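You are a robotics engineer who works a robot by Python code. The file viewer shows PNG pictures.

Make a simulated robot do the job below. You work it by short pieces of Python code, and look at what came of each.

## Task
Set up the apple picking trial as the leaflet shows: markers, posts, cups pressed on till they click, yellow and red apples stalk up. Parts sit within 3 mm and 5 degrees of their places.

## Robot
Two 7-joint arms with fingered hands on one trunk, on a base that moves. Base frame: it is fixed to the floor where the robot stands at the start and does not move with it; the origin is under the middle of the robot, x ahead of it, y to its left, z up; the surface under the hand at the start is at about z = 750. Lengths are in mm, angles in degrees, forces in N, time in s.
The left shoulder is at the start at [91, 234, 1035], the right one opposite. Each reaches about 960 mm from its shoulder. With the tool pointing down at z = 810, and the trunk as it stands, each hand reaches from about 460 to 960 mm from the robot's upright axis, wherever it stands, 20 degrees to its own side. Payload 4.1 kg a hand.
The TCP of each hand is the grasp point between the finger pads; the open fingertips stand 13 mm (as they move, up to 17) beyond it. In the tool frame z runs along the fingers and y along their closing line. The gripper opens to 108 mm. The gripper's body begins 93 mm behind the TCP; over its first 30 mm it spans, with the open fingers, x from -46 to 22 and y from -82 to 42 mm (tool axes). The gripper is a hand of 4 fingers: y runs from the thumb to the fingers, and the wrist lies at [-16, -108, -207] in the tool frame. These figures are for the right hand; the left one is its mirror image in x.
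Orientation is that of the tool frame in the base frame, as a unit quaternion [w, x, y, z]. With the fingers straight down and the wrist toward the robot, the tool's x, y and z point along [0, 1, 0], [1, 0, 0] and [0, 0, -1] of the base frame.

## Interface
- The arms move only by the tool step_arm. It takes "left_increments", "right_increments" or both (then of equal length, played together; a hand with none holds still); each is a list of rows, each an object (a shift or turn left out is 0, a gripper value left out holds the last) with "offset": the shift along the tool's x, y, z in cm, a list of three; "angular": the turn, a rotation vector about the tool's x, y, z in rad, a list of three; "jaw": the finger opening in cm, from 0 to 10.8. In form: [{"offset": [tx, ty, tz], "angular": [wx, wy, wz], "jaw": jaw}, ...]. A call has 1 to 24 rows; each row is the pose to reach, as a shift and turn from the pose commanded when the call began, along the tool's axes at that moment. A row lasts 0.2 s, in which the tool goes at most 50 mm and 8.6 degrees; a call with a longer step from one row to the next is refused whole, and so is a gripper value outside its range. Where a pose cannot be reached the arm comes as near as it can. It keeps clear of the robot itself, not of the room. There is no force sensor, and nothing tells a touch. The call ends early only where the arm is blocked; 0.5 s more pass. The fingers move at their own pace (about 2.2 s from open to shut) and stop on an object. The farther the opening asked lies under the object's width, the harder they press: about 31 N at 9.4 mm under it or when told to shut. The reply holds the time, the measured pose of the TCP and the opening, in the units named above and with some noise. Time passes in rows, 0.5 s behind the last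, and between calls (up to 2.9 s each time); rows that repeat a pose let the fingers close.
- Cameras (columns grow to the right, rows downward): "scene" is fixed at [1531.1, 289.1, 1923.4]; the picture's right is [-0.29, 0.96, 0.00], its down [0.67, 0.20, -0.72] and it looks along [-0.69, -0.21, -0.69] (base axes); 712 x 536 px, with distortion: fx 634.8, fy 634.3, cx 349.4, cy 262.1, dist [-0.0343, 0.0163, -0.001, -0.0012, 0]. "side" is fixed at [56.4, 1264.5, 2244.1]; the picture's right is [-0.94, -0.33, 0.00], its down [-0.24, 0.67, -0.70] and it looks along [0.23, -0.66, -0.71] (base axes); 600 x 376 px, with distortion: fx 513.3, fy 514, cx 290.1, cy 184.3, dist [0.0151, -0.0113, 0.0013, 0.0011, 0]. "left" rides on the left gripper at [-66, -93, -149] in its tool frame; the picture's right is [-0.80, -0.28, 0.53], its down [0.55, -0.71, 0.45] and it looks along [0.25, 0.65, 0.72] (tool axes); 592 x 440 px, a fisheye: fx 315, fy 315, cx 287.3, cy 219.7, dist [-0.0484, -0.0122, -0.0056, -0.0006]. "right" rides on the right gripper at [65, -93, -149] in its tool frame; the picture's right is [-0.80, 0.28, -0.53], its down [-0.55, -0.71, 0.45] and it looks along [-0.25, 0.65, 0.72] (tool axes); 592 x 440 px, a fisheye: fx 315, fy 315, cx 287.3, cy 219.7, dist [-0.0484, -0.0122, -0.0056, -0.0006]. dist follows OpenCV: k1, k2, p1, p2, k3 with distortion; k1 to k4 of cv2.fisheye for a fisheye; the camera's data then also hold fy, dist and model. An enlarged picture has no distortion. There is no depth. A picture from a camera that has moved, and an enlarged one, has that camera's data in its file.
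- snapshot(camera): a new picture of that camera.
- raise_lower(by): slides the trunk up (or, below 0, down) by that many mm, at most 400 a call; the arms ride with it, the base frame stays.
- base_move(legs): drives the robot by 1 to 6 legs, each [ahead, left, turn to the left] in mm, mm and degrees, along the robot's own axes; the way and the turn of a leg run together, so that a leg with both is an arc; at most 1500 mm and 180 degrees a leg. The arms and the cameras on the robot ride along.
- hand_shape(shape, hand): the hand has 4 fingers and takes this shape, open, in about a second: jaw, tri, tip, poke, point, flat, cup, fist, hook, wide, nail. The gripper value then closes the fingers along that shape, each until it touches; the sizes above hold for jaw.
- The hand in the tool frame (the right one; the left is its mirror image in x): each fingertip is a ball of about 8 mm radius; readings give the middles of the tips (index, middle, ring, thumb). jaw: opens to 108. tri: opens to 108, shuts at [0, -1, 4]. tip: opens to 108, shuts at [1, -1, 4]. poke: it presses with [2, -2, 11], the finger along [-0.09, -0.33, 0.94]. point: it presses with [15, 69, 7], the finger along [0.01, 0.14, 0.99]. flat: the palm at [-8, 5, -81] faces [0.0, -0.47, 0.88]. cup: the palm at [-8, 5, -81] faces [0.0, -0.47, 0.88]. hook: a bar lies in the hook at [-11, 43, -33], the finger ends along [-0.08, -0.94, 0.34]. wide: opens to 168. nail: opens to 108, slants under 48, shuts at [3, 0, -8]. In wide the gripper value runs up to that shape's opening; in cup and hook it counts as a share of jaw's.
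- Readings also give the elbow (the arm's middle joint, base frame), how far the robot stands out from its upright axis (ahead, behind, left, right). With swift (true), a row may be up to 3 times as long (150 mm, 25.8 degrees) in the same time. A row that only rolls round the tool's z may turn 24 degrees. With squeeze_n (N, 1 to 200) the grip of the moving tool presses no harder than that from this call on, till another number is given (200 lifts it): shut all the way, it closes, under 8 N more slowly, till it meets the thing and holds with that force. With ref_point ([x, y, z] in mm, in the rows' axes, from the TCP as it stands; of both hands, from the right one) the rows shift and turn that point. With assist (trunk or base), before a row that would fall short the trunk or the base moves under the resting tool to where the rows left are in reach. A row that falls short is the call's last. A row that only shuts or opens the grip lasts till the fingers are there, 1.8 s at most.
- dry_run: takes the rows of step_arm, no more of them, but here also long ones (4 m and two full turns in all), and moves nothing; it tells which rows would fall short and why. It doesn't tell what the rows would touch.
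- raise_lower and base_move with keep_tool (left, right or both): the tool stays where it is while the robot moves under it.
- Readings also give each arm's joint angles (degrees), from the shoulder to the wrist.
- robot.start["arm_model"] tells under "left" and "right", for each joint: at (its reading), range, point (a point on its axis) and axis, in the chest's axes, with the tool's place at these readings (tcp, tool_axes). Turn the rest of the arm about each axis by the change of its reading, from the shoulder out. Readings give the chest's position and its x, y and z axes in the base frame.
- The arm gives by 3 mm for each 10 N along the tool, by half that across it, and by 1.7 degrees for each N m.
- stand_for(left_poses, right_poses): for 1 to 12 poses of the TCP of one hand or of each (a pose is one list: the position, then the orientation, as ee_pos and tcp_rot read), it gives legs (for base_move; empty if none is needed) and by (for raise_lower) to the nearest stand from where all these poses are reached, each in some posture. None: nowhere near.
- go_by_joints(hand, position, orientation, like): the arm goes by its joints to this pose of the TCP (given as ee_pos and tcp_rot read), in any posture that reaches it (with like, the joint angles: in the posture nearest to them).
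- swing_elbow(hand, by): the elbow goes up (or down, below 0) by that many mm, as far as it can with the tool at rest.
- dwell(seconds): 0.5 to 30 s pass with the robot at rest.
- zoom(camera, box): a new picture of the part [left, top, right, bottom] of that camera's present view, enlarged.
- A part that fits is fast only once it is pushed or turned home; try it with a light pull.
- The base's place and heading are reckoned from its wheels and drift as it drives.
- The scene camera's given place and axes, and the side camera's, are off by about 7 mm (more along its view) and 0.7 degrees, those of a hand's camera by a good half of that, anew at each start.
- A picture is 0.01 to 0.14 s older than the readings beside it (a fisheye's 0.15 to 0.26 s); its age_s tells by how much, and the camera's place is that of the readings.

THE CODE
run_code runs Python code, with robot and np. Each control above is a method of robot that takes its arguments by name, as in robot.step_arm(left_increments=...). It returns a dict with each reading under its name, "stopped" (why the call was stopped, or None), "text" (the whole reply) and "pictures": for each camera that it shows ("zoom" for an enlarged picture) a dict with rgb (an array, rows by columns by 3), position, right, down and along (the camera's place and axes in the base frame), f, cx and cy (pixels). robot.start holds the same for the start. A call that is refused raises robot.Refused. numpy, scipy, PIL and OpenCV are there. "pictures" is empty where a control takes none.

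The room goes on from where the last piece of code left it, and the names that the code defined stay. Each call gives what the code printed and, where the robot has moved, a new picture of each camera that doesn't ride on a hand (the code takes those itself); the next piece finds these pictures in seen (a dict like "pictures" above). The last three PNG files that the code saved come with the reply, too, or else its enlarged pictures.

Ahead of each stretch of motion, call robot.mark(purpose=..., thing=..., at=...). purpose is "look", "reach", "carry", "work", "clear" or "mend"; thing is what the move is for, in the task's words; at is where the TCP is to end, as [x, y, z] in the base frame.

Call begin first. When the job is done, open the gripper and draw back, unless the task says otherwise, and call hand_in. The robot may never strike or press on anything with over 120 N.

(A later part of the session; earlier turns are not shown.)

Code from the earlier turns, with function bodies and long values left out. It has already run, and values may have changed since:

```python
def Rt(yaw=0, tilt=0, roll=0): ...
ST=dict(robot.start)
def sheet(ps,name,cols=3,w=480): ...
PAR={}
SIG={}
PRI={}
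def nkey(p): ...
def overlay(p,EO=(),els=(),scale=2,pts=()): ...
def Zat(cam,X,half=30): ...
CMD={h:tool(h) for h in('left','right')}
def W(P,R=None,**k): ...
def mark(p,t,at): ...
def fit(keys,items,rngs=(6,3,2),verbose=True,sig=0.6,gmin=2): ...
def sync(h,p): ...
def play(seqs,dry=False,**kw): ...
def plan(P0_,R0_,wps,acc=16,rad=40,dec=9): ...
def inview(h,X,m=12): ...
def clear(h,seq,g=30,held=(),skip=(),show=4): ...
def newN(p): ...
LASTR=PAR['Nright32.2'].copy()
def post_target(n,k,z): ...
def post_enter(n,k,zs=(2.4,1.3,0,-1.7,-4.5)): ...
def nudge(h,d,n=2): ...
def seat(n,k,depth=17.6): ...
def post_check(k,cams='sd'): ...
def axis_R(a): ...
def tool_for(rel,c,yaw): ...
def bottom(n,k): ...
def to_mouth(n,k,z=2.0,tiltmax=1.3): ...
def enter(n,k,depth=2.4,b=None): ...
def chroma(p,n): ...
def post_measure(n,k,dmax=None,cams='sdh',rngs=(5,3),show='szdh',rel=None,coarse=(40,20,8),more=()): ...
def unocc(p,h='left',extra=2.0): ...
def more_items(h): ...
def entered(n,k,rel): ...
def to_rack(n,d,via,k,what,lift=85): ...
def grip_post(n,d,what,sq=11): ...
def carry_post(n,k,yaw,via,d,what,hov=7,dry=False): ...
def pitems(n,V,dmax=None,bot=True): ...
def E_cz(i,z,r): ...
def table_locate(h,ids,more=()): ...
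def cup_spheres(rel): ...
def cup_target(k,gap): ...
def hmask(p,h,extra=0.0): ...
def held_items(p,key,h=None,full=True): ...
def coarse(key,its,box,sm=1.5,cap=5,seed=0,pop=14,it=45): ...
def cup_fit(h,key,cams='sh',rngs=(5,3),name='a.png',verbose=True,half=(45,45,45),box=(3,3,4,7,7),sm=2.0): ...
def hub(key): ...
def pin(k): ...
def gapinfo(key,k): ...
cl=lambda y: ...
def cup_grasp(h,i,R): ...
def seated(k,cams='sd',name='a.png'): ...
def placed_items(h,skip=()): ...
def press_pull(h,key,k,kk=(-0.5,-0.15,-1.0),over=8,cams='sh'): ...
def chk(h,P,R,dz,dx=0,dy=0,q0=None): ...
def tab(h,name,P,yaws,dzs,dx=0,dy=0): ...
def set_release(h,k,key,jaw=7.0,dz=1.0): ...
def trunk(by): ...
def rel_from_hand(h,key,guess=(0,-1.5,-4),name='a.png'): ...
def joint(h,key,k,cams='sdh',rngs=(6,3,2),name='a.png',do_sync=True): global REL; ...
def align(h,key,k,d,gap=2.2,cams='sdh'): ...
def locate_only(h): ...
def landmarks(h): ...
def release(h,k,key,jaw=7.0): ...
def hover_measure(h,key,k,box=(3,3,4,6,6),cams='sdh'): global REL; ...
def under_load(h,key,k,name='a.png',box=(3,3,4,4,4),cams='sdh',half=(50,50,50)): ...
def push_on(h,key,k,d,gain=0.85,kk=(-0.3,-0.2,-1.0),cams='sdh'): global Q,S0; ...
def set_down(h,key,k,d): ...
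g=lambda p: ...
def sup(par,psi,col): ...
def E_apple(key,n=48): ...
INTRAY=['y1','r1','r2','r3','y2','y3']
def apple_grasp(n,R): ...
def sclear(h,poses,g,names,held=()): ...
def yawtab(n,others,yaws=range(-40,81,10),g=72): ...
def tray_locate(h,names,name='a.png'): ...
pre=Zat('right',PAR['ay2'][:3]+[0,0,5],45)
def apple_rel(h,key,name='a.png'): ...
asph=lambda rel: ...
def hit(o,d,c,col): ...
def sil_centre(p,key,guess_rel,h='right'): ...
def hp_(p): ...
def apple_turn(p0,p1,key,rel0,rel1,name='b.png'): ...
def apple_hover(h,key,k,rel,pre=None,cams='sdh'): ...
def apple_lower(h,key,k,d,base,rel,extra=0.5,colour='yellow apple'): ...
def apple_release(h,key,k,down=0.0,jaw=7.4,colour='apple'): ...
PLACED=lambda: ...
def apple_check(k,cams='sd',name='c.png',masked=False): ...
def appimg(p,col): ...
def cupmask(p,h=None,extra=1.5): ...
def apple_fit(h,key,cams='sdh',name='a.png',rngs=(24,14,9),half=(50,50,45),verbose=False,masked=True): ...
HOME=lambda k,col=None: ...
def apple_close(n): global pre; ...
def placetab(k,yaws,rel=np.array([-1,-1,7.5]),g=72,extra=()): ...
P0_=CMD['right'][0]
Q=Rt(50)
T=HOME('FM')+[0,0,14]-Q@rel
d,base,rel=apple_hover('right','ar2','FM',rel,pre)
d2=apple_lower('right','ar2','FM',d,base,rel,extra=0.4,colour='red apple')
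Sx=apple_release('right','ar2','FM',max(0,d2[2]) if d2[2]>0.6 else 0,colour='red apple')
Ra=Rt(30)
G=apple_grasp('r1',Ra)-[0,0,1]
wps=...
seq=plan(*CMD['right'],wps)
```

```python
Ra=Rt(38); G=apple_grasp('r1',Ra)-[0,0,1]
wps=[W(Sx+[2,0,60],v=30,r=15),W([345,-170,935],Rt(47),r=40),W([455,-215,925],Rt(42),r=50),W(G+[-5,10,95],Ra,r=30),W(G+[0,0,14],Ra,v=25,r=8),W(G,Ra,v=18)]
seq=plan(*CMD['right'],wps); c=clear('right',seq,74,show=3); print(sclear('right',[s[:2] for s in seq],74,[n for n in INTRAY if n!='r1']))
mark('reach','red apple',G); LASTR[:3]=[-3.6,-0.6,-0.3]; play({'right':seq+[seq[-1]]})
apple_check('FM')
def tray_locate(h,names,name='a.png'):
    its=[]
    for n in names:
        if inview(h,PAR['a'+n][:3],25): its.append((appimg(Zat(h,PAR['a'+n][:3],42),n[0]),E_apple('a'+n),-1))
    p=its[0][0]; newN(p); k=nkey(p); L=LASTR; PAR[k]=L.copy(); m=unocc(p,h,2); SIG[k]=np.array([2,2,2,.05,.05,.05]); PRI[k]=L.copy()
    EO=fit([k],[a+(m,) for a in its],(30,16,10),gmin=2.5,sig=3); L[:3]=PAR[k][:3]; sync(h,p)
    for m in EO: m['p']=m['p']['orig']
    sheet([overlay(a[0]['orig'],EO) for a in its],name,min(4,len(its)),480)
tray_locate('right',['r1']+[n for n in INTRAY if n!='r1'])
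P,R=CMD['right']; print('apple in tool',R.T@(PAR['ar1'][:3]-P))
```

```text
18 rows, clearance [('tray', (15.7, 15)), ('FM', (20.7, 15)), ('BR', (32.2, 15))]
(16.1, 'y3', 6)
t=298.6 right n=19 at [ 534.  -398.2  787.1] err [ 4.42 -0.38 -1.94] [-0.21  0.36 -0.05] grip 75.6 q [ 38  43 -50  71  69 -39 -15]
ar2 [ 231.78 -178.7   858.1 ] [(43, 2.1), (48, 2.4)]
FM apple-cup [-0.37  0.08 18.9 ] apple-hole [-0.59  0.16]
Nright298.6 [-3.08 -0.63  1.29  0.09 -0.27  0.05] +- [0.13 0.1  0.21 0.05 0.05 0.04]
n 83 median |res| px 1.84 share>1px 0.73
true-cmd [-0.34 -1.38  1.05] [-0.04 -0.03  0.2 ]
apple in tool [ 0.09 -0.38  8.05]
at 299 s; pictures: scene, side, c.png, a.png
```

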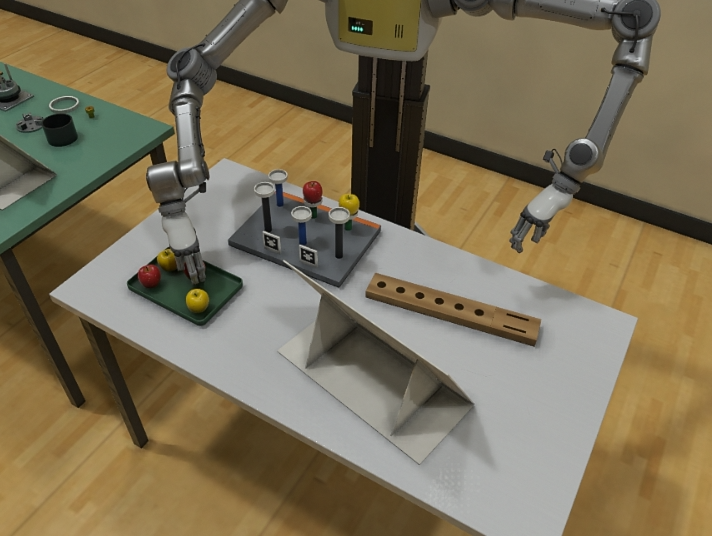

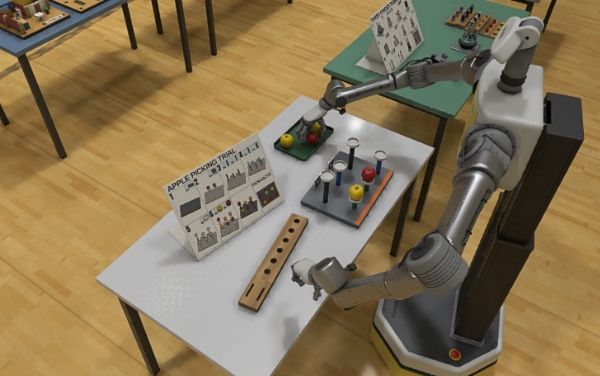

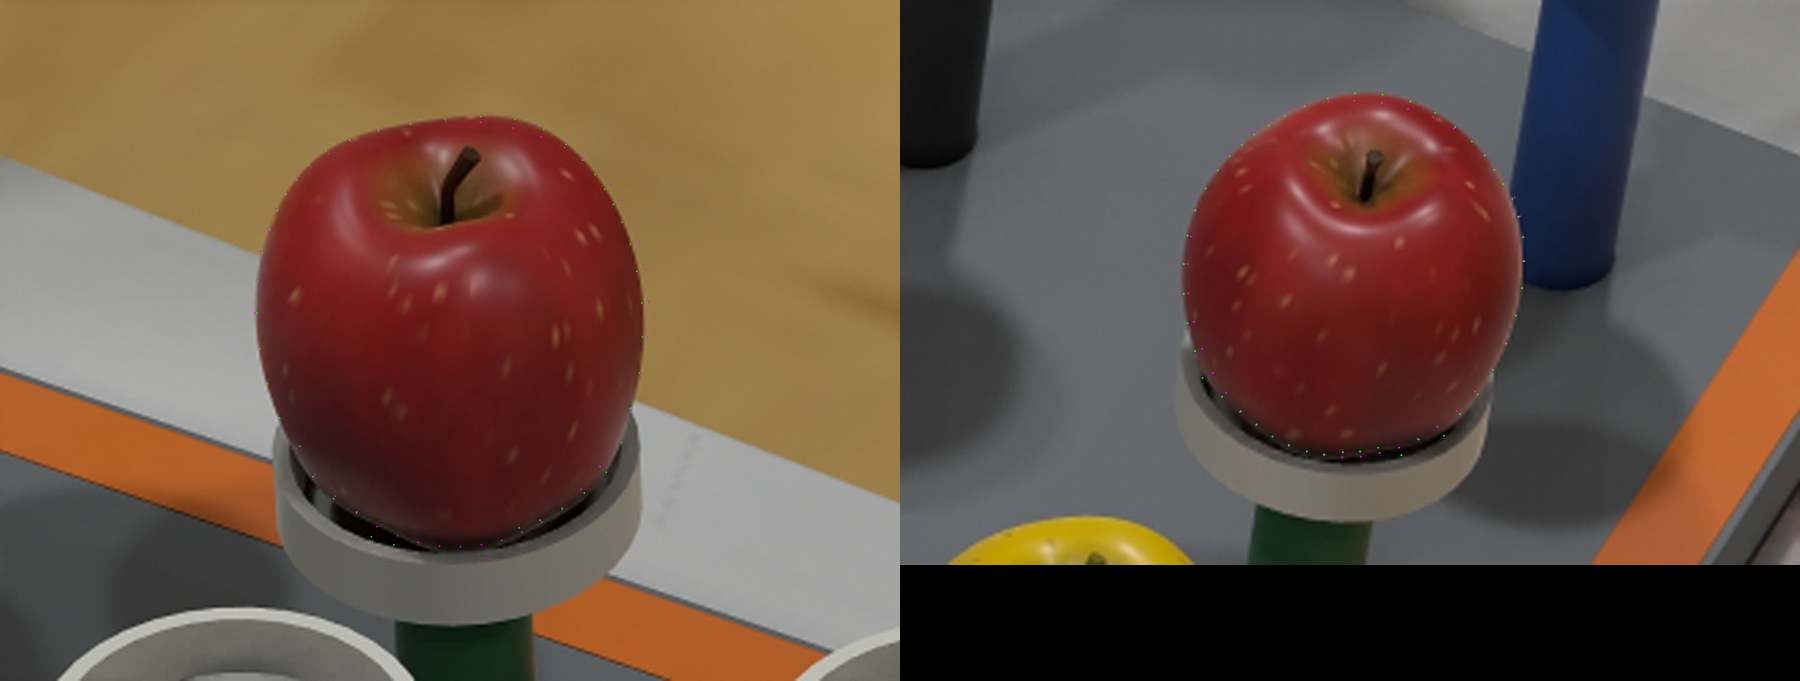

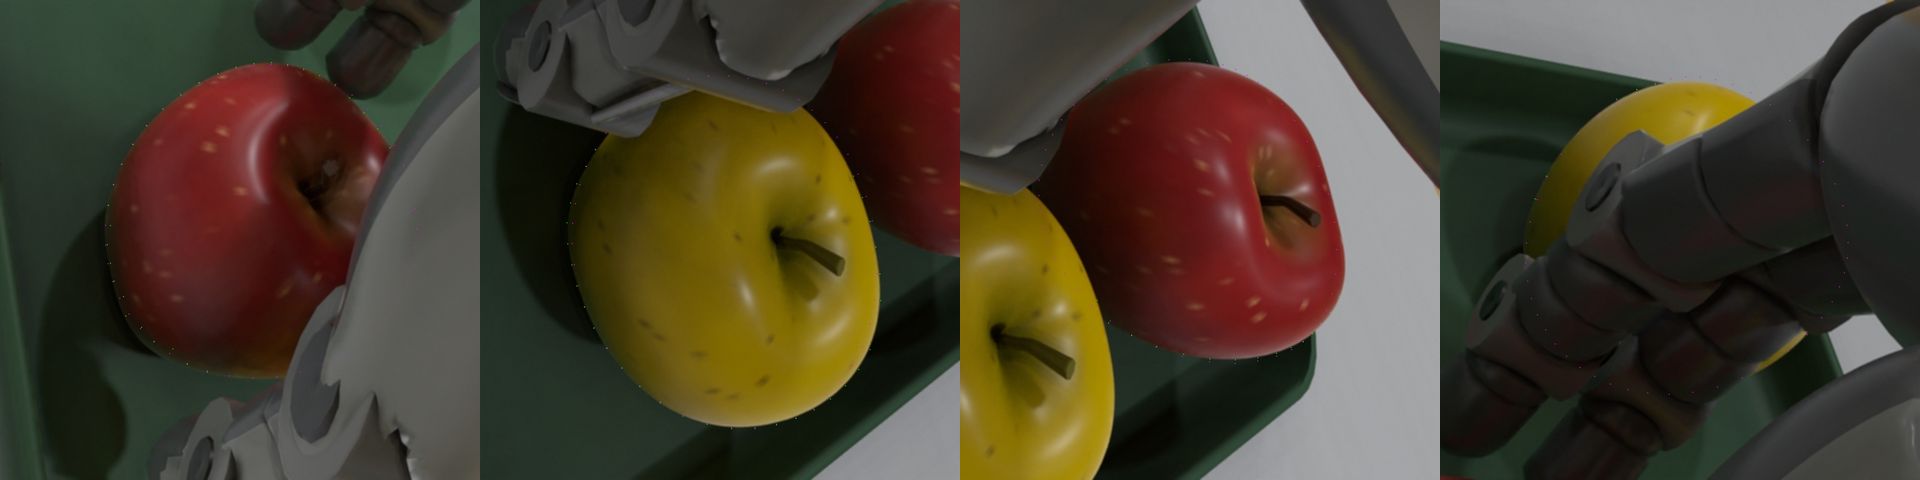

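```python
rel=apple_close('r1'); P0_=CMD['right'][0]
for yaw in (65,75,85):
    Q=Rt(yaw); T=HOME('FR')+[0,0,13]-Q@rel
    wps=[W(P0_+[0,0,75],v=30,r=25),W([400,-410,900],Rt((yaw+38)/2),r=50),W([270,-385,928],Q,r=40),W([T[0]+6,T[1]-15,931],Q,r=12),W(T,Q,v=20)]
    seq=plan(*CMD['right'],wps); c=clear('right',seq,52,asph(rel),show=4,skip=('tray',)); print(sclear('right',[s[:2] for s in seq],52,INTRAY+PLACED(),asph(rel)))
    r=play({'right':seq+[(T+[0,0,z],Q,None) for z in(-13,10,25,35,45)]},dry=True); print(T)
```

```text
t=300.3 right n=1 at [ 534.2 -397.9  787.3] err [ 4.96  1.3  -2.79] [-0.17  0.39 -0.25] grip 46.8 q [ 38  43 -50  71  68 -39 -15]
[[9.5, 30.4, 3.2], [-9.0, 28.9, 3.2], [-26.7, -7.2, -60.9], [-3.5, -34.0, 2.8]]
rel [ 0.09 -0.38  8.05] [ 0.1  -1.2   8.51]
15 rows, clearance [('FR', (1.3, 25)), ('BR', (26.3, 6)), ('FM', (82.2, 0)), ('board', (91.2, 25))]
(20.7, 'y1', 24)
20 rows; ['every row is in reach']
[ 211.25 -285.53  919.77]
15 rows, clearance [('FR', (1.3, 25)), ('BR', (27.8, 6)), ('FM', (82.8, 24)), ('board', (91.2, 25))]
(20.7, 'y1', 24)
20 rows; ['every row is in reach']
[ 211.06 -285.44  919.77]
15 rows, clearance [('FR', (1.3, 25)), ('BR', (29.0, 6)), ('FM', (82.5, 5)), ('board', (91.3, 25))]
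(20.7, 'y1', 24)
20 rows; ['every row is in reach']
[ 210.86 -285.39  919.77]
at 300 s; pictures: scene, side, a.png
```

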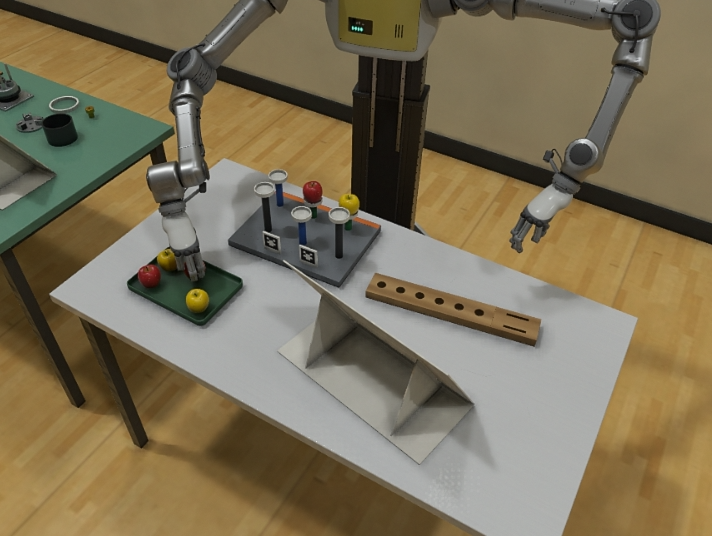

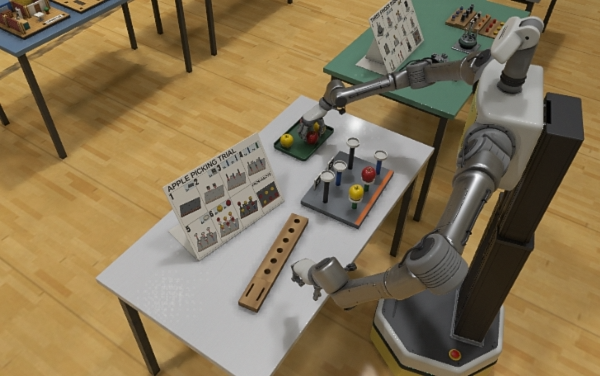

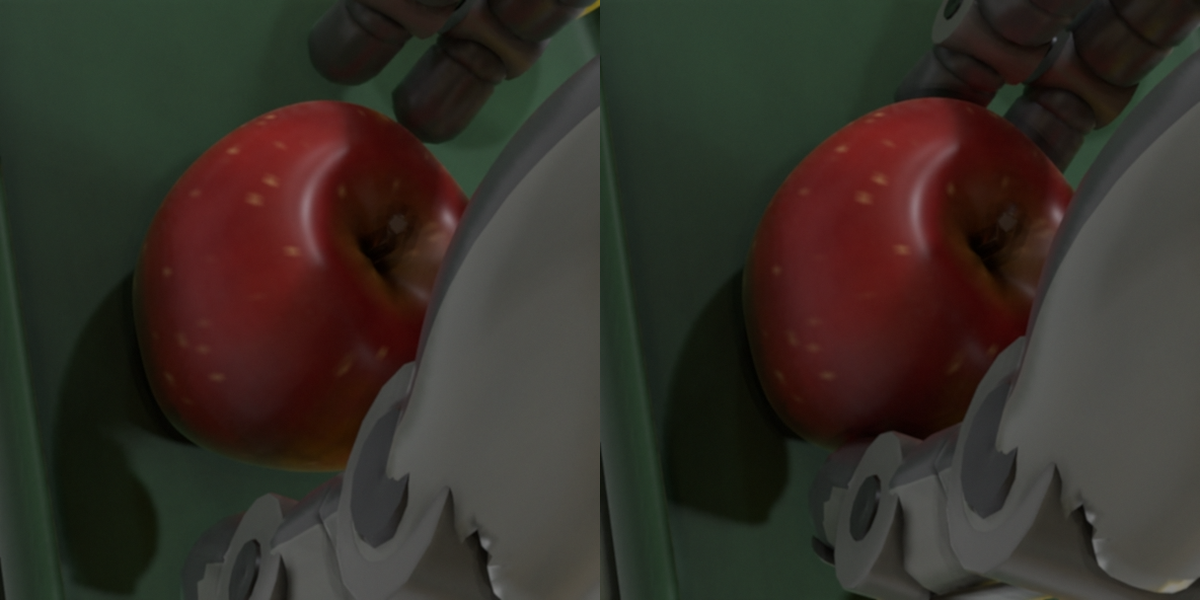

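```python
Q=Rt(70); T=HOME('FR')+[0,0,15]-Q@rel
wps=[W(P0_+[0,0,75],v=30,r=25),W([400,-415,905],Rt(54),r=50),W([268,-390,932],Q,r=40),W([T[0]+5,T[1]-14,935],Q,r=12,v=35),W(T,Q,v=20)]
seq=plan(*CMD['right'],wps); clear('right',seq,52,asph(rel),show=3,skip=('tray',)); r=play({'right':seq},dry=True); assert 'every row is in reach' in r['text']
mark('carry','red apple',T); LASTR[:]=[-2.5,-0.4,0.5,0.08,-0.25,0.03]
play({'right':seq+[seq[-1]]})
d,base,rel=apple_hover('right','ar1','FR',rel,pre)
```

```text
16 rows, clearance [('FR', (3.3, 25)), ('BR', (31.9, 6)), ('FM', (84.1, 0))]
16 rows; ['every row is in reach']
t=304.2 right n=17 at [ 215. -285.  922.] err [3.84 0.48 0.23] [-0.19  0.27 -0.04] grip 45.2 q [ 16  68 -49 141  53 -51  -2]
Nright304.2 [-2.9  -1.56 -0.05  0.09 -0.21  0.06] +- [0.12 0.08 0.39 0.08 0.06 0.03]
n 47 median |res| px 0.25 share>1px 0.04
true-cmd [-0.24 -0.09  0.75] [0.06 0.16 0.12]
pred [ 210.4  -286.66  914.01]
ar1 [ 210.37 -285.69  913.96] [(28, 1.3), (30, 2.1), (26, 1.2)]
apple-home [-0.29  0.89 15.7 ] rel [ 0.46 -0.3   8.56] [[9.4, 30.4, 5.0], [-9.0, 28.9, 3.2], [-26.6, -5.3, -71.6], [-3.1, -32.6, 2.6]]
spots 24 of 34 turn in tool deg [ 0.69  0.52 -0.27] axis lean deg [0.93 0.4 ] shift in hand [0.49 0.13 0.12]
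base offset [-0.75  0.69]
at 304 s; pictures: scene, side, a.png, b.png
```

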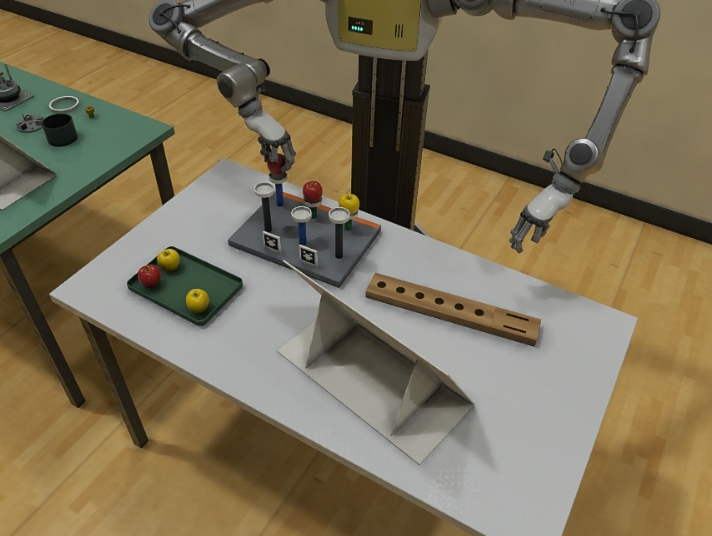

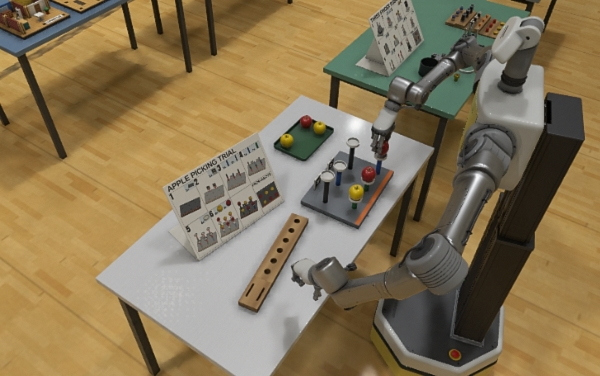

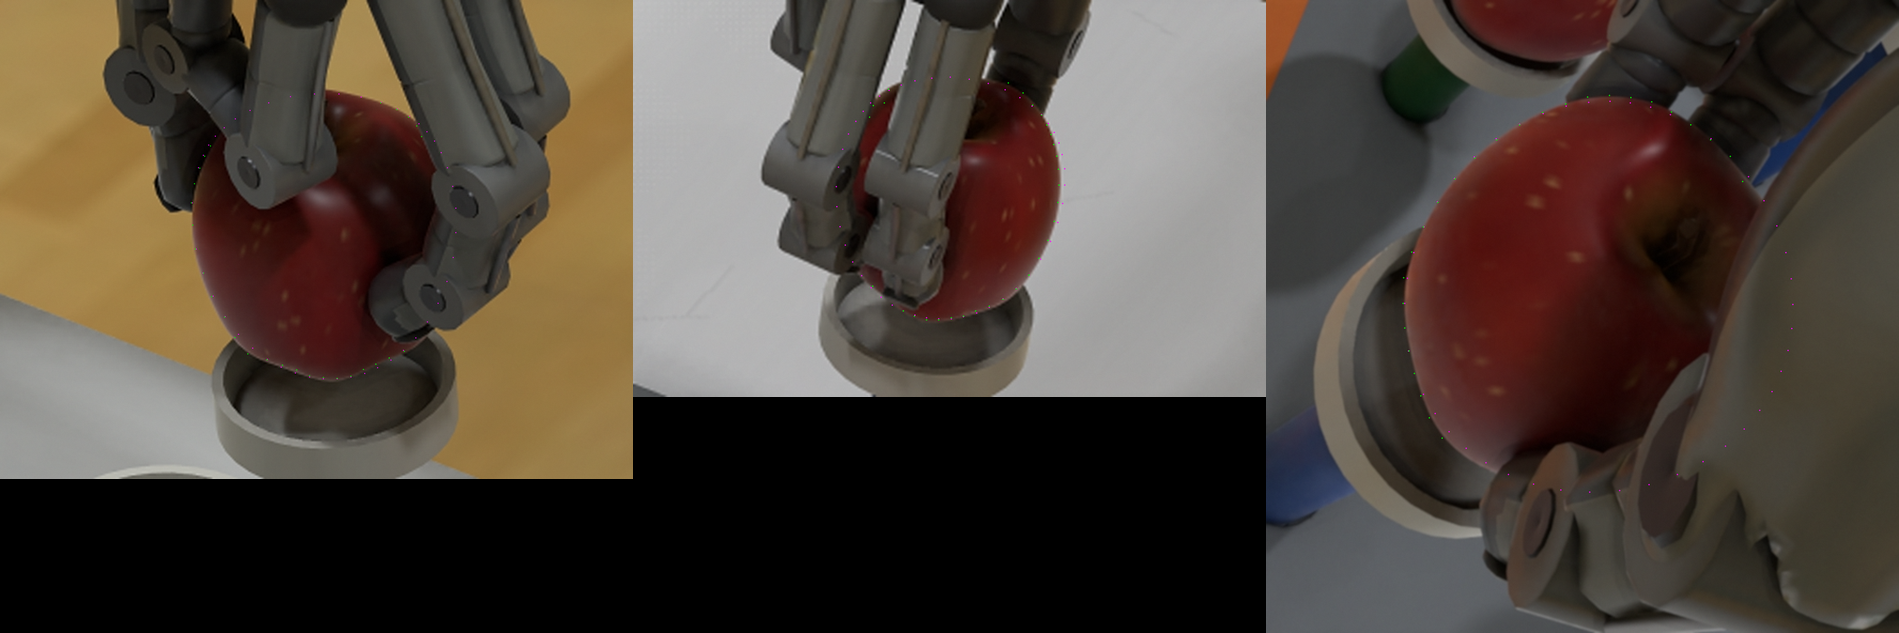

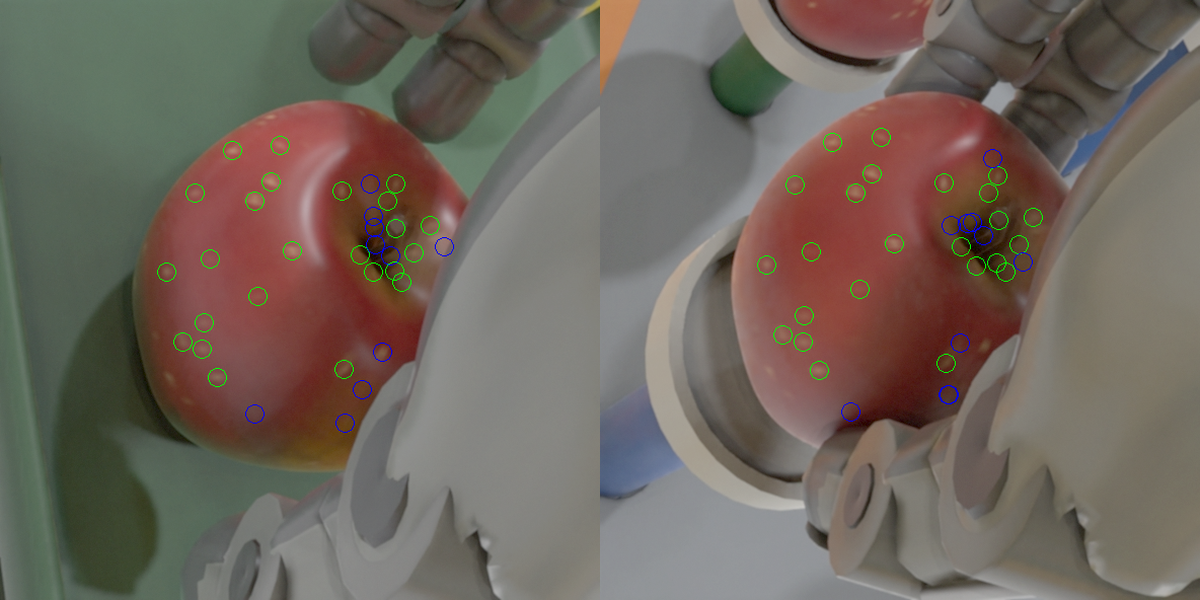

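```python
d2=apple_lower('right','ar1','FR',d,base,rel,extra=0.4,colour='red apple')
assert np.hypot(*d2[:2])<1.6 and d2[2]<1.5
Sx=apple_release('right','ar1','FR',max(0,d2[2]) if d2[2]>0.6 else 0,colour='red apple')
yawtab('y1',[m for m in INTRAY if m!='y1'],yaws=range(30,71,5),g=74)
Ra=Rt(48); G=apple_grasp('y1',Ra)-[0,0,0.3]; print(G); Q=CMD['right'][1]
wps=[W(Sx+[0,0,36],v=25,r=12),W(Sx+[55,-25,58],Q,r=25,v=35),W([420,-420,935],Rt(56),r=60),W(G+[-10,6,90],Ra,r=30),W(G+[0,0,14],Ra,v=25,r=8),W(G,Ra,v=18)]
seq=plan(*CMD['right'],wps); c=clear('right',seq,74,show=5); fine=plan(*CMD['right'],[dict(w,v=5) for w in wps]); print(sclear('right',[s[:2] for s in fine],74,[n for n in INTRAY if n!='y1']),sclear('right',[s[:2] for s in fine],74,['y1']),sclear('right',[s[:2] for s in fine],74,PLACED())); r=play({'right':seq},dry=True)
```

```text
t=305.7 right n=5 at [ 215.1 -286.1  904.4] err [ 3.37  0.18 -2.02] [-0.26 -0.01 -0.15] grip 44.9 q [ 15  66 -50 139  52 -50  -3]
Nright305.7 [-3.49 -0.35  1.95  0.11 -0.2  -0.02] +- [0.1  0.09 0.3  0.06 0.05 0.02]
n 43 median |res| px 0.12 share>1px 0.0
true-cmd [ 0.16 -0.22 -0.14]
ar1 [ 211.42 -286.6   897.49] [(18, 1.5), (25, 3.1), (24, 2.4)]
apple-home [ 0.76 -0.02 -0.77] rel [ 0.39 -0.22  8.79]
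t=307.4 right n=1 at [ 215.1 -286.1  904.8] err [ 3.37  0.18 -1.62] [-0.26 -0.01 -0.15] grip 73.7 q [ 15  66 -50 139  52 -50  -3]
y1 30:  2.2r3/67 35:  6.8r3/65 40: 10.7r3/62 45: 14.8r3/58 50: 18.6r3/54 55: 20.7r3/50 60: 23.2r3/45 65: 25.9r3/39 70: 27.0r3/29
[ 518.14 -476.17  787.22]
17 rows, clearance [('tray', (7.0, 15)), ('BR', (21.4, 0)), ('FR', (23.6, 15)), ('FM', (68.3, 0)), ('BM', (96.0, 6))]
(17.2, 'r3', 5) (5.0, 'y1', 15) (6.8, 'r1', 15)
17 rows; ['every row is in reach']
at 307 s; pictures: scene, side, a.png
```

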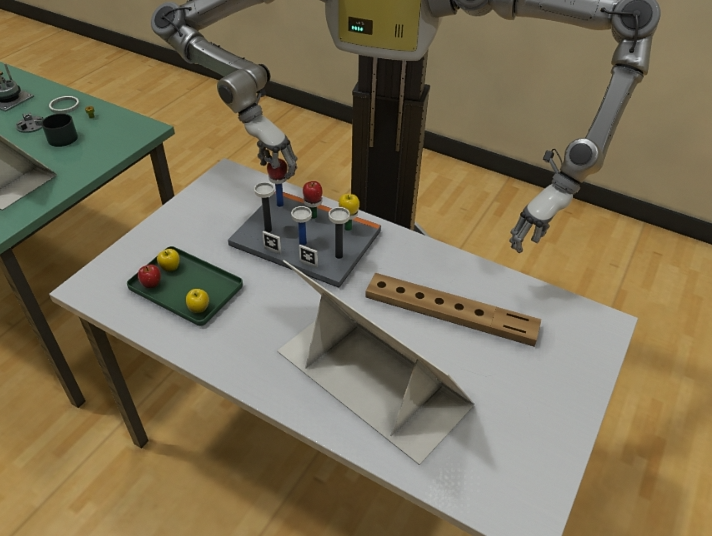

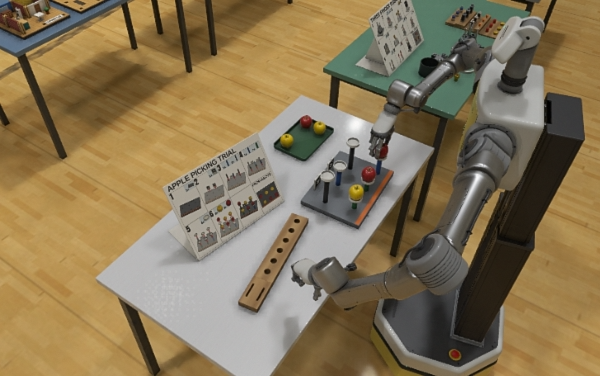

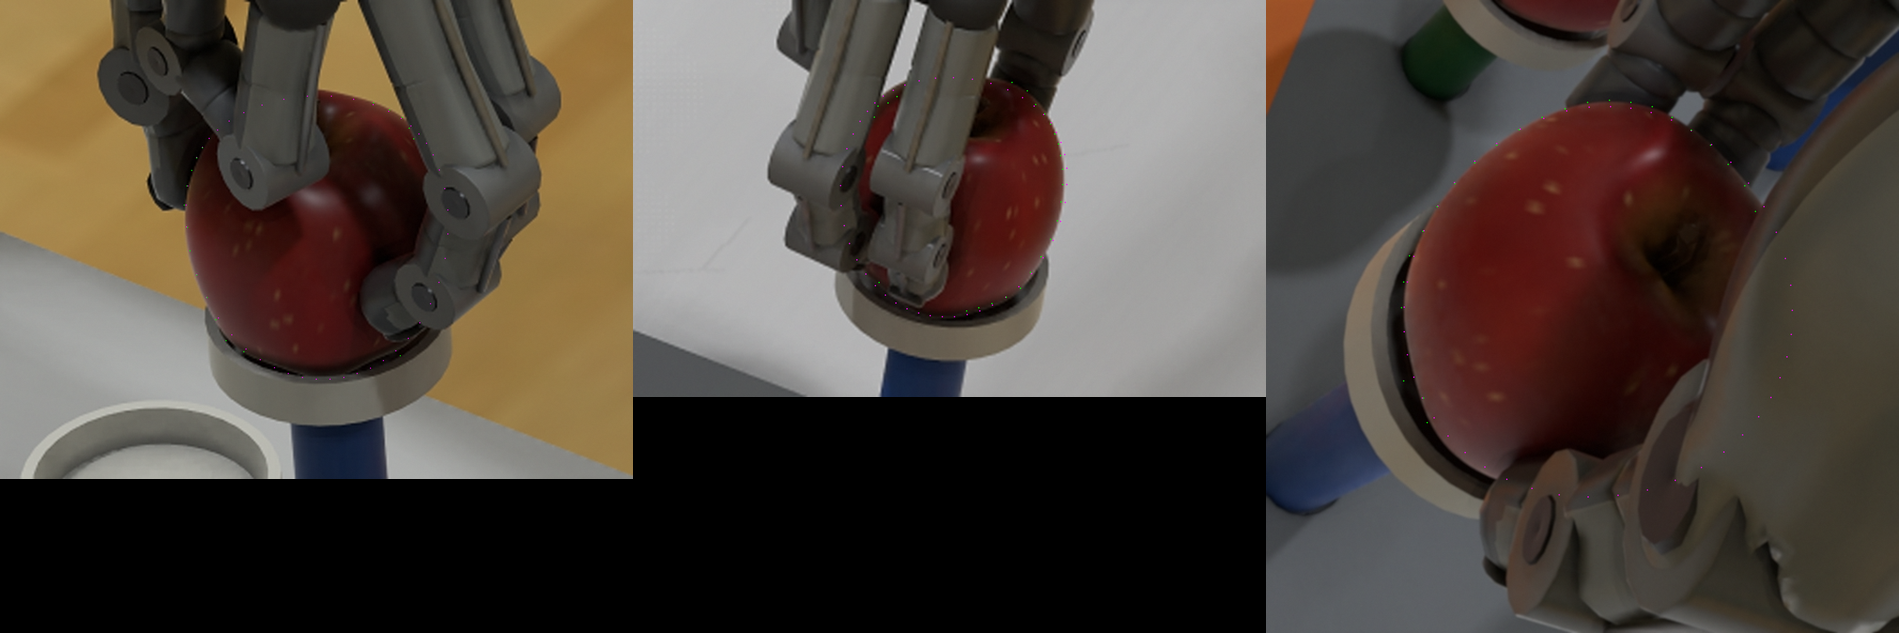

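```python
mark('reach','yellow apple',G); LASTR[:]=[-3.3,-0.6,0.6,0.08,-0.22,0]; play({'right':seq+[seq[-1]]})
apple_check('FR')
tray_locate('right',['y1']+[n for n in INTRAY if n!='y1'])
P,R=CMD['right']; print('apple in tool',R.T@(PAR['ay1'][:3]-P))
placetab('BM',range(0,91,10),rel=np.array([-1,-1,6.]))
```

```text
t=311.1 right n=18 at [ 521.5 -473.5  787.1] err [ 3.36  2.67 -0.12] [ 0.19  0.17 -0.2 ] grip 73.8 q [ 39  46 -44  60  90 -46 -48]
ar1 [ 210.9  -286.95  898.03] [(36, 2.3), (48, 2.0)]
FR apple-cup [ 0.24 -0.37 18.87] apple-hole [-0.07 -0.19]
Nright311.1 [-3.31  0.42  1.96  0.07 -0.21  0.04] +- [0.24 0.19 0.32 0.05 0.05 0.04]
n 65 median |res| px 1.73 share>1px 0.68
true-cmd [-0.72  1.32  1.29] [ 0.27 -0.04 -0.07]
apple in tool [-2.24 -2.02  6.97]
BM 0: 43r2,57 m22/11 | 10: 43r2,57 m22/11 | 20: 45r2,47 m21/11 | 30: 48r2,38 m21/11 | 40: 53r2,30 m21/12 | 50: 59r2,23 m22/14 | 60: 65r2,19 m24/15 | 70: 72r2,18 m25/17 | 80: 75y2,17 m28/20 | 90: 69y2,16 m30/30
at 311 s; pictures: scene, side, c.png, a.png
```

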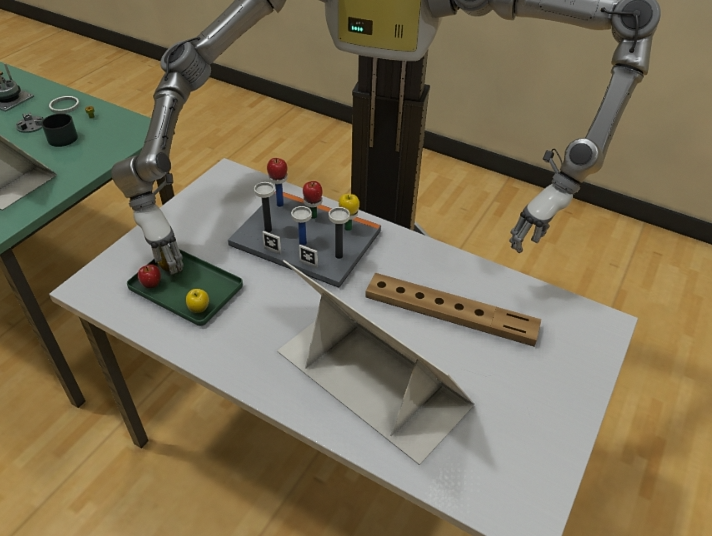

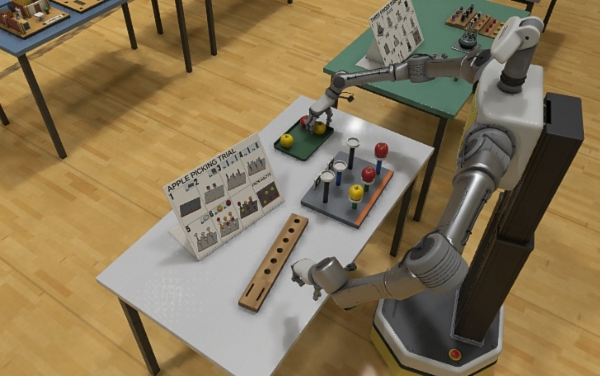

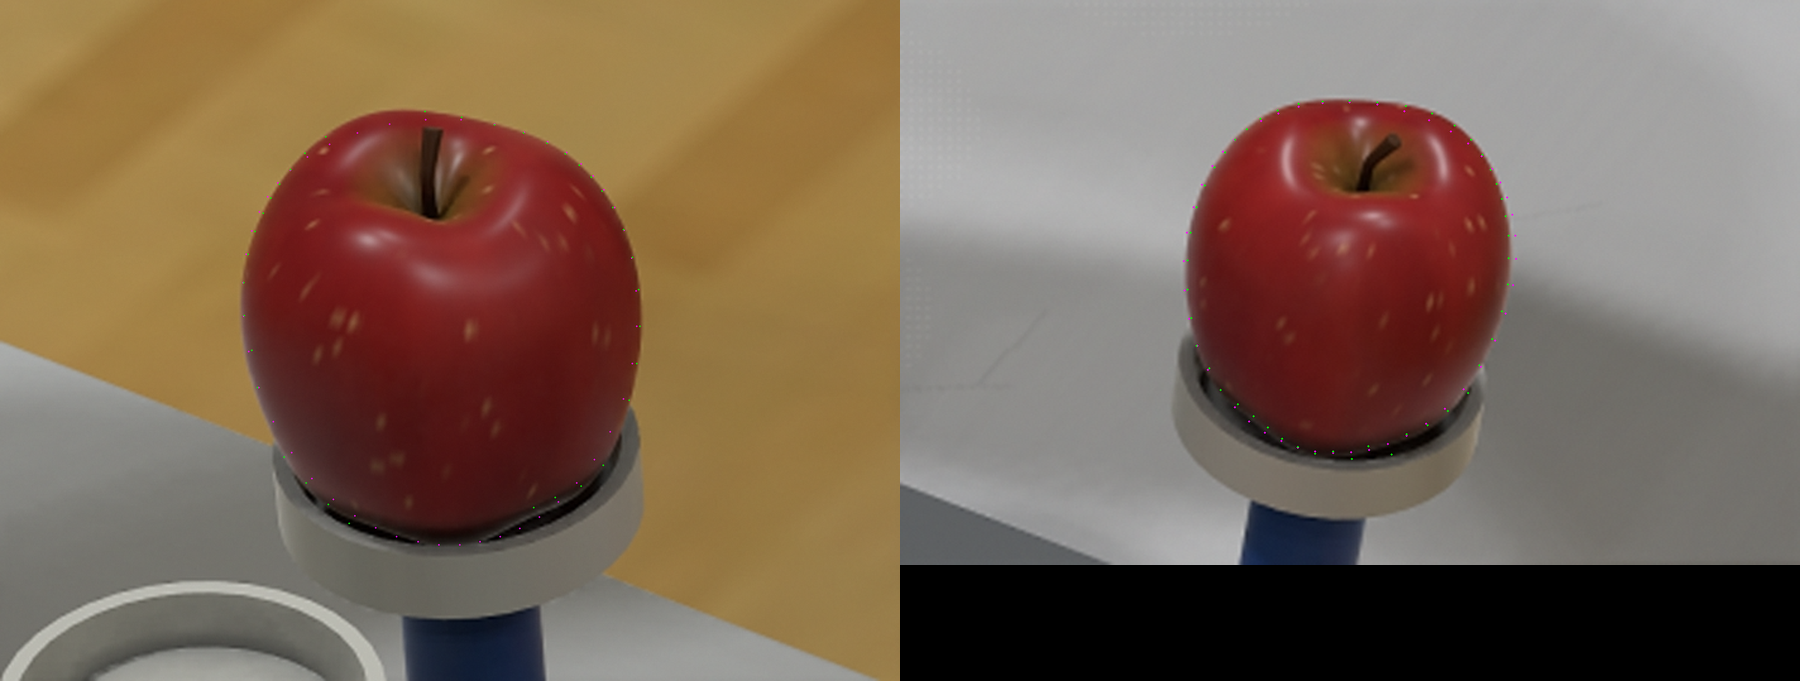

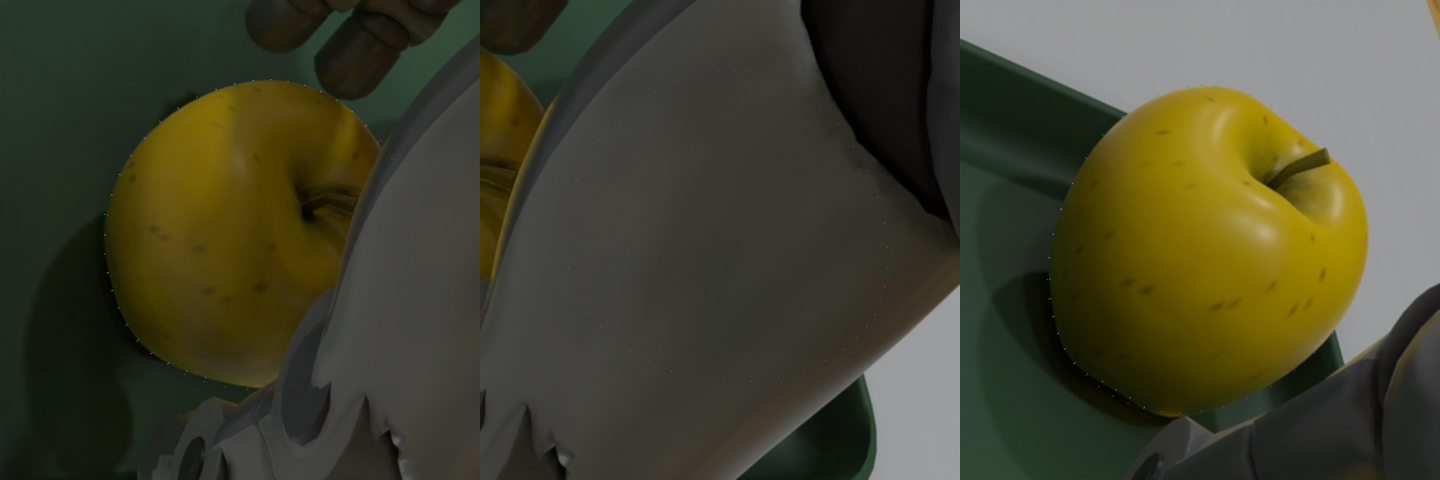

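```python
rel=apple_close('y1'); P0_=CMD['right'][0]
assert 40<ST['right_grip_width']<56
Q=Rt(35); T=HOME('BM')+[0,0,14]-Q@rel
wps=[W(P0_+[0,0,75],v=30,r=25),W([455,-240,935],Rt(39),r=50),W([T[0]+22,T[1]-6,941],Q,r=20,v=40),W(T+[0,0,8],Q,r=6,v=20),W(T,Q,v=15)]
seq=plan(*CMD['right'],wps); c=clear('right',seq,52,asph(rel),show=4,skip=('tray',)); b=sclear('right',[s[:2] for s in seq],52,INTRAY+PLACED(),asph(rel)); print(b); r=play({'right':seq},dry=True)
assert c>0.5 and b[0]>8 and 'every row is in reach' in r['text']
mark('carry','yellow apple',T); LASTR[:]=[-1.8,-0.5,0.5,0.08,-0.25,0.0]
play({'right':seq+[seq[-1]]})
d,base,rel=apple_hover('right','ay1','BM',rel,pre)
```

```text
t=312.8 right n=1 at [ 521.7 -474.   787.3] err [ 4.28  0.85 -1.21] [-0.23  0.14 -0.12] grip 45.4 q [ 39  46 -44  60  90 -46 -48]
[[9.3, 28.4, 4.1], [-8.3, 29.2, 5.6], [-26.8, -7.1, -60.7], [-4.1, -33.9, 3.3]]
rel [-2.24 -2.02  6.97] [-2.26 -2.15  7.03]
16 rows, clearance [('BM', (0.7, 25)), ('BL', (37.0, 1)), ('BR', (44.4, 15)), ('sR', (68.9, 25))]
(12.7, 'r3', 24)
16 rows; ['every row is in reach']
t=316.7 right n=17 at [ 348.7 -167.5  917.8] err [ 2.6   0.34 -0.43] [ 0.01  0.51 -0.18] grip 43.2 q [ 30  40 -55 124  24 -72  40]
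Nright316.7 [-2.9   0.31  0.9  -0.02 -0.09 -0.04] +- [0.02 0.05 0.08 0.02 0.04 0.03]
n 187 median |res| px 0.33 share>1px 0.07
true-cmd [ 0.2  -0.83 -0.07] [ 0.07  0.39 -0.17]
pred [ 345.78 -171.74  911.13]
ay1 [ 346.49 -171.39  911.55] [(15, 2.7), (41, 2.4), (24, 1.1)]
apple-home [ 0.85 -0.47 14.35] rel [-2.37 -1.37  6.61] [[8.5, 27.6, 5.0], [-10.2, 29.0, 4.4], [-26.5, -4.6, -71.0], [-3.0, -32.3, 3.8]]
spots 15 of 28 turn in tool deg [ 0.17 -0.15  0.03] axis lean deg [0.54 0.4 ] shift in hand [-0.15  0.5  -0.35]
base offset [ 0.59 -0.66]
at 317 s; pictures: scene, side, a.png, b.png
```

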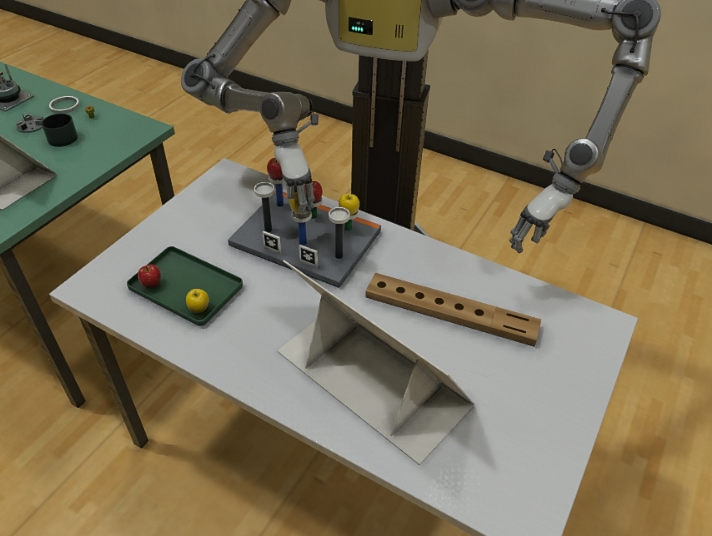

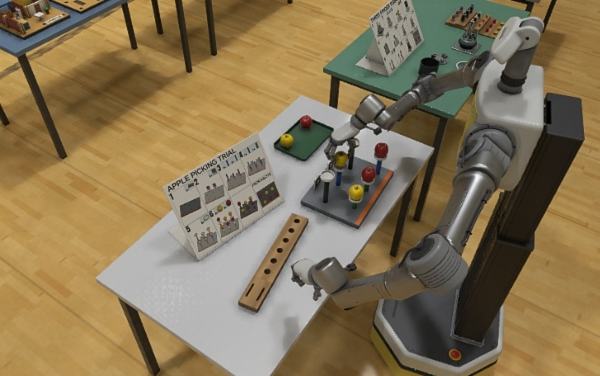

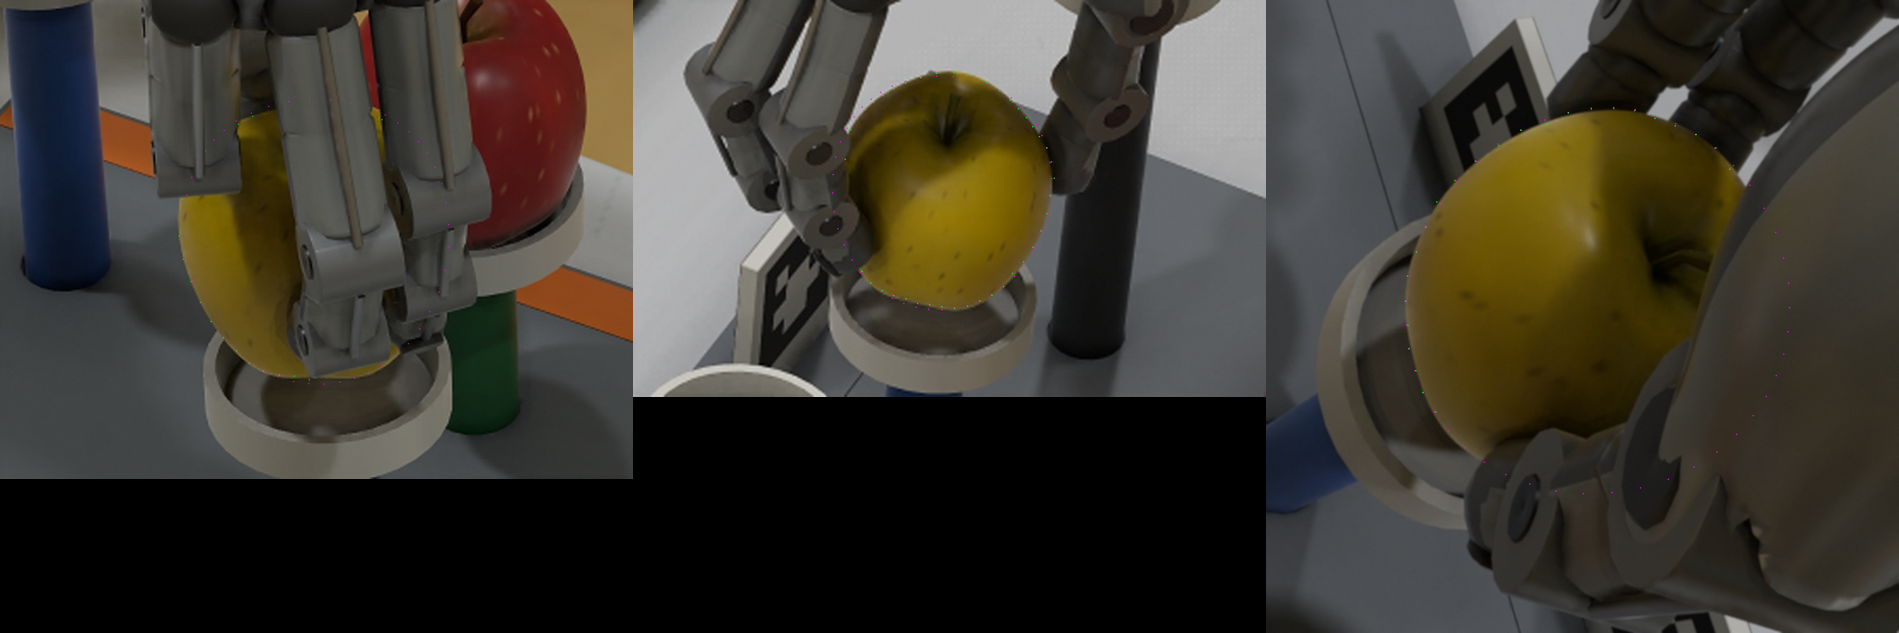

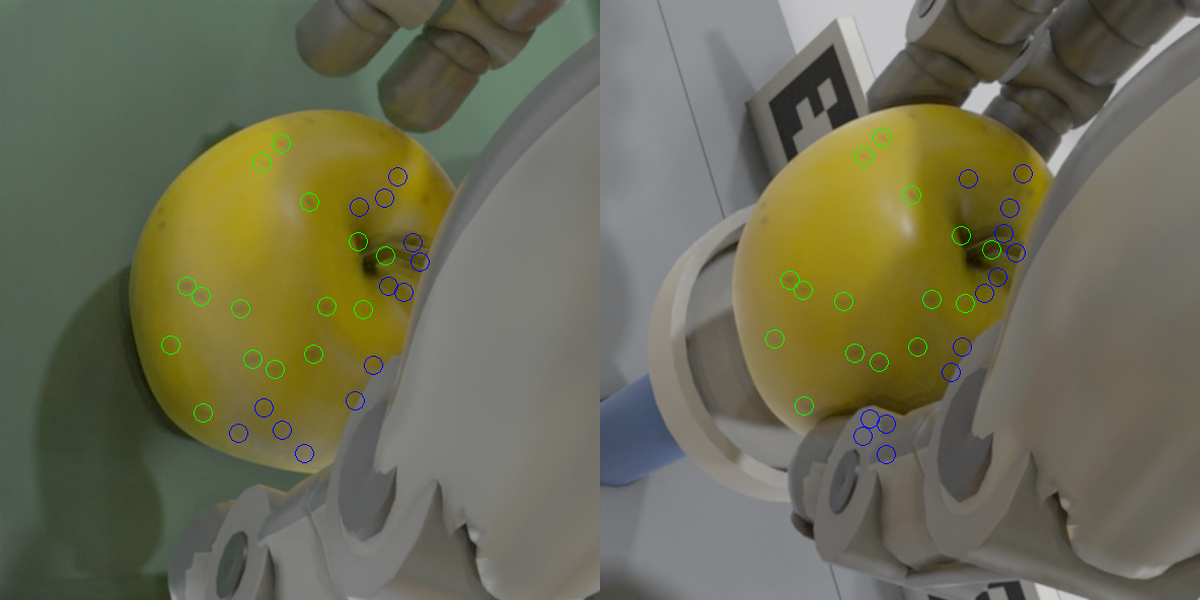

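```python
d2=apple_lower('right','ay1','BM',d,base,rel,extra=0.4,colour='yellow apple')
assert np.hypot(*d2[:2])<1.6 and d2[2]<1.5
Sx=apple_release('right','ay1','BM',max(0,d2[2]) if d2[2]>0.6 else 0,colour='yellow apple')
Ra=Rt(15); G=apple_grasp('r3',Ra)-[0,0,1.2]; print(G); Q=CMD['right'][1]
wps=[W(Sx+[0,0,58],v=30,r=15),W([440,-225,962],Rt(30),r=50),W(G+[-12,20,95],Ra,r=30),W(G+[0,0,14],Ra,v=25,r=8),W(G,Ra,v=18)]
seq=plan(*CMD['right'],wps); c=clear('right',seq,74,show=5); fine=plan(*CMD['right'],[dict(w,v=5) for w in wps]); print(sclear('right',[s[:2] for s in fine],74,[n for n in INTRAY if n!='r3']),sclear('right',[s[:2] for s in fine],74,['r3']),sclear('right',[s[:2] for s in fine],74,PLACED())); r=play({'right':seq},dry=True)
```

```text
t=318.2 right n=5 at [ 348.6 -166.5  902.7] err [ 2.62  1.53 -0.72] [-0.06  0.13 -0.01] grip 43.2 q [ 29  39 -56 122  23 -70  40]
Nright318.2 [-2.19  0.5   1.25 -0.07 -0.06 -0.11] +- [0.04 0.05 0.07 0.02 0.03 0.02]
n 157 median |res| px 0.18 share>1px 0.03
true-cmd [-0.35  0.35  0.99]
ay1 [ 346.06 -170.22  896.63] [(8, 3.2), (30, 2.3), (26, 1.1)]
apple-home [ 0.42  0.71 -0.57] rel [-2.37 -1.03  7.77]
t=319.8 right n=1 at [ 348.6 -166.5  903.1] err [ 2.62  1.53 -0.32] [-0.06  0.13 -0.01] grip 75.9 q [ 29  39 -56 122  23 -70  40]
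[ 587.56 -493.83  789.1 ]
18 rows, clearance [('tray', (8.1, 5)), ('BM', (20.7, 15)), ('BL', (31.9, 1)), ('BR', (45.1, 15)), ('sL', (66.5, 5))]
(87.9, 'y3', 1) (5.0, 'r3', 15) (5.8, 'y1', 15)
18 rows; ['every row is in reach']
at 320 s; pictures: scene, side, a.png
```

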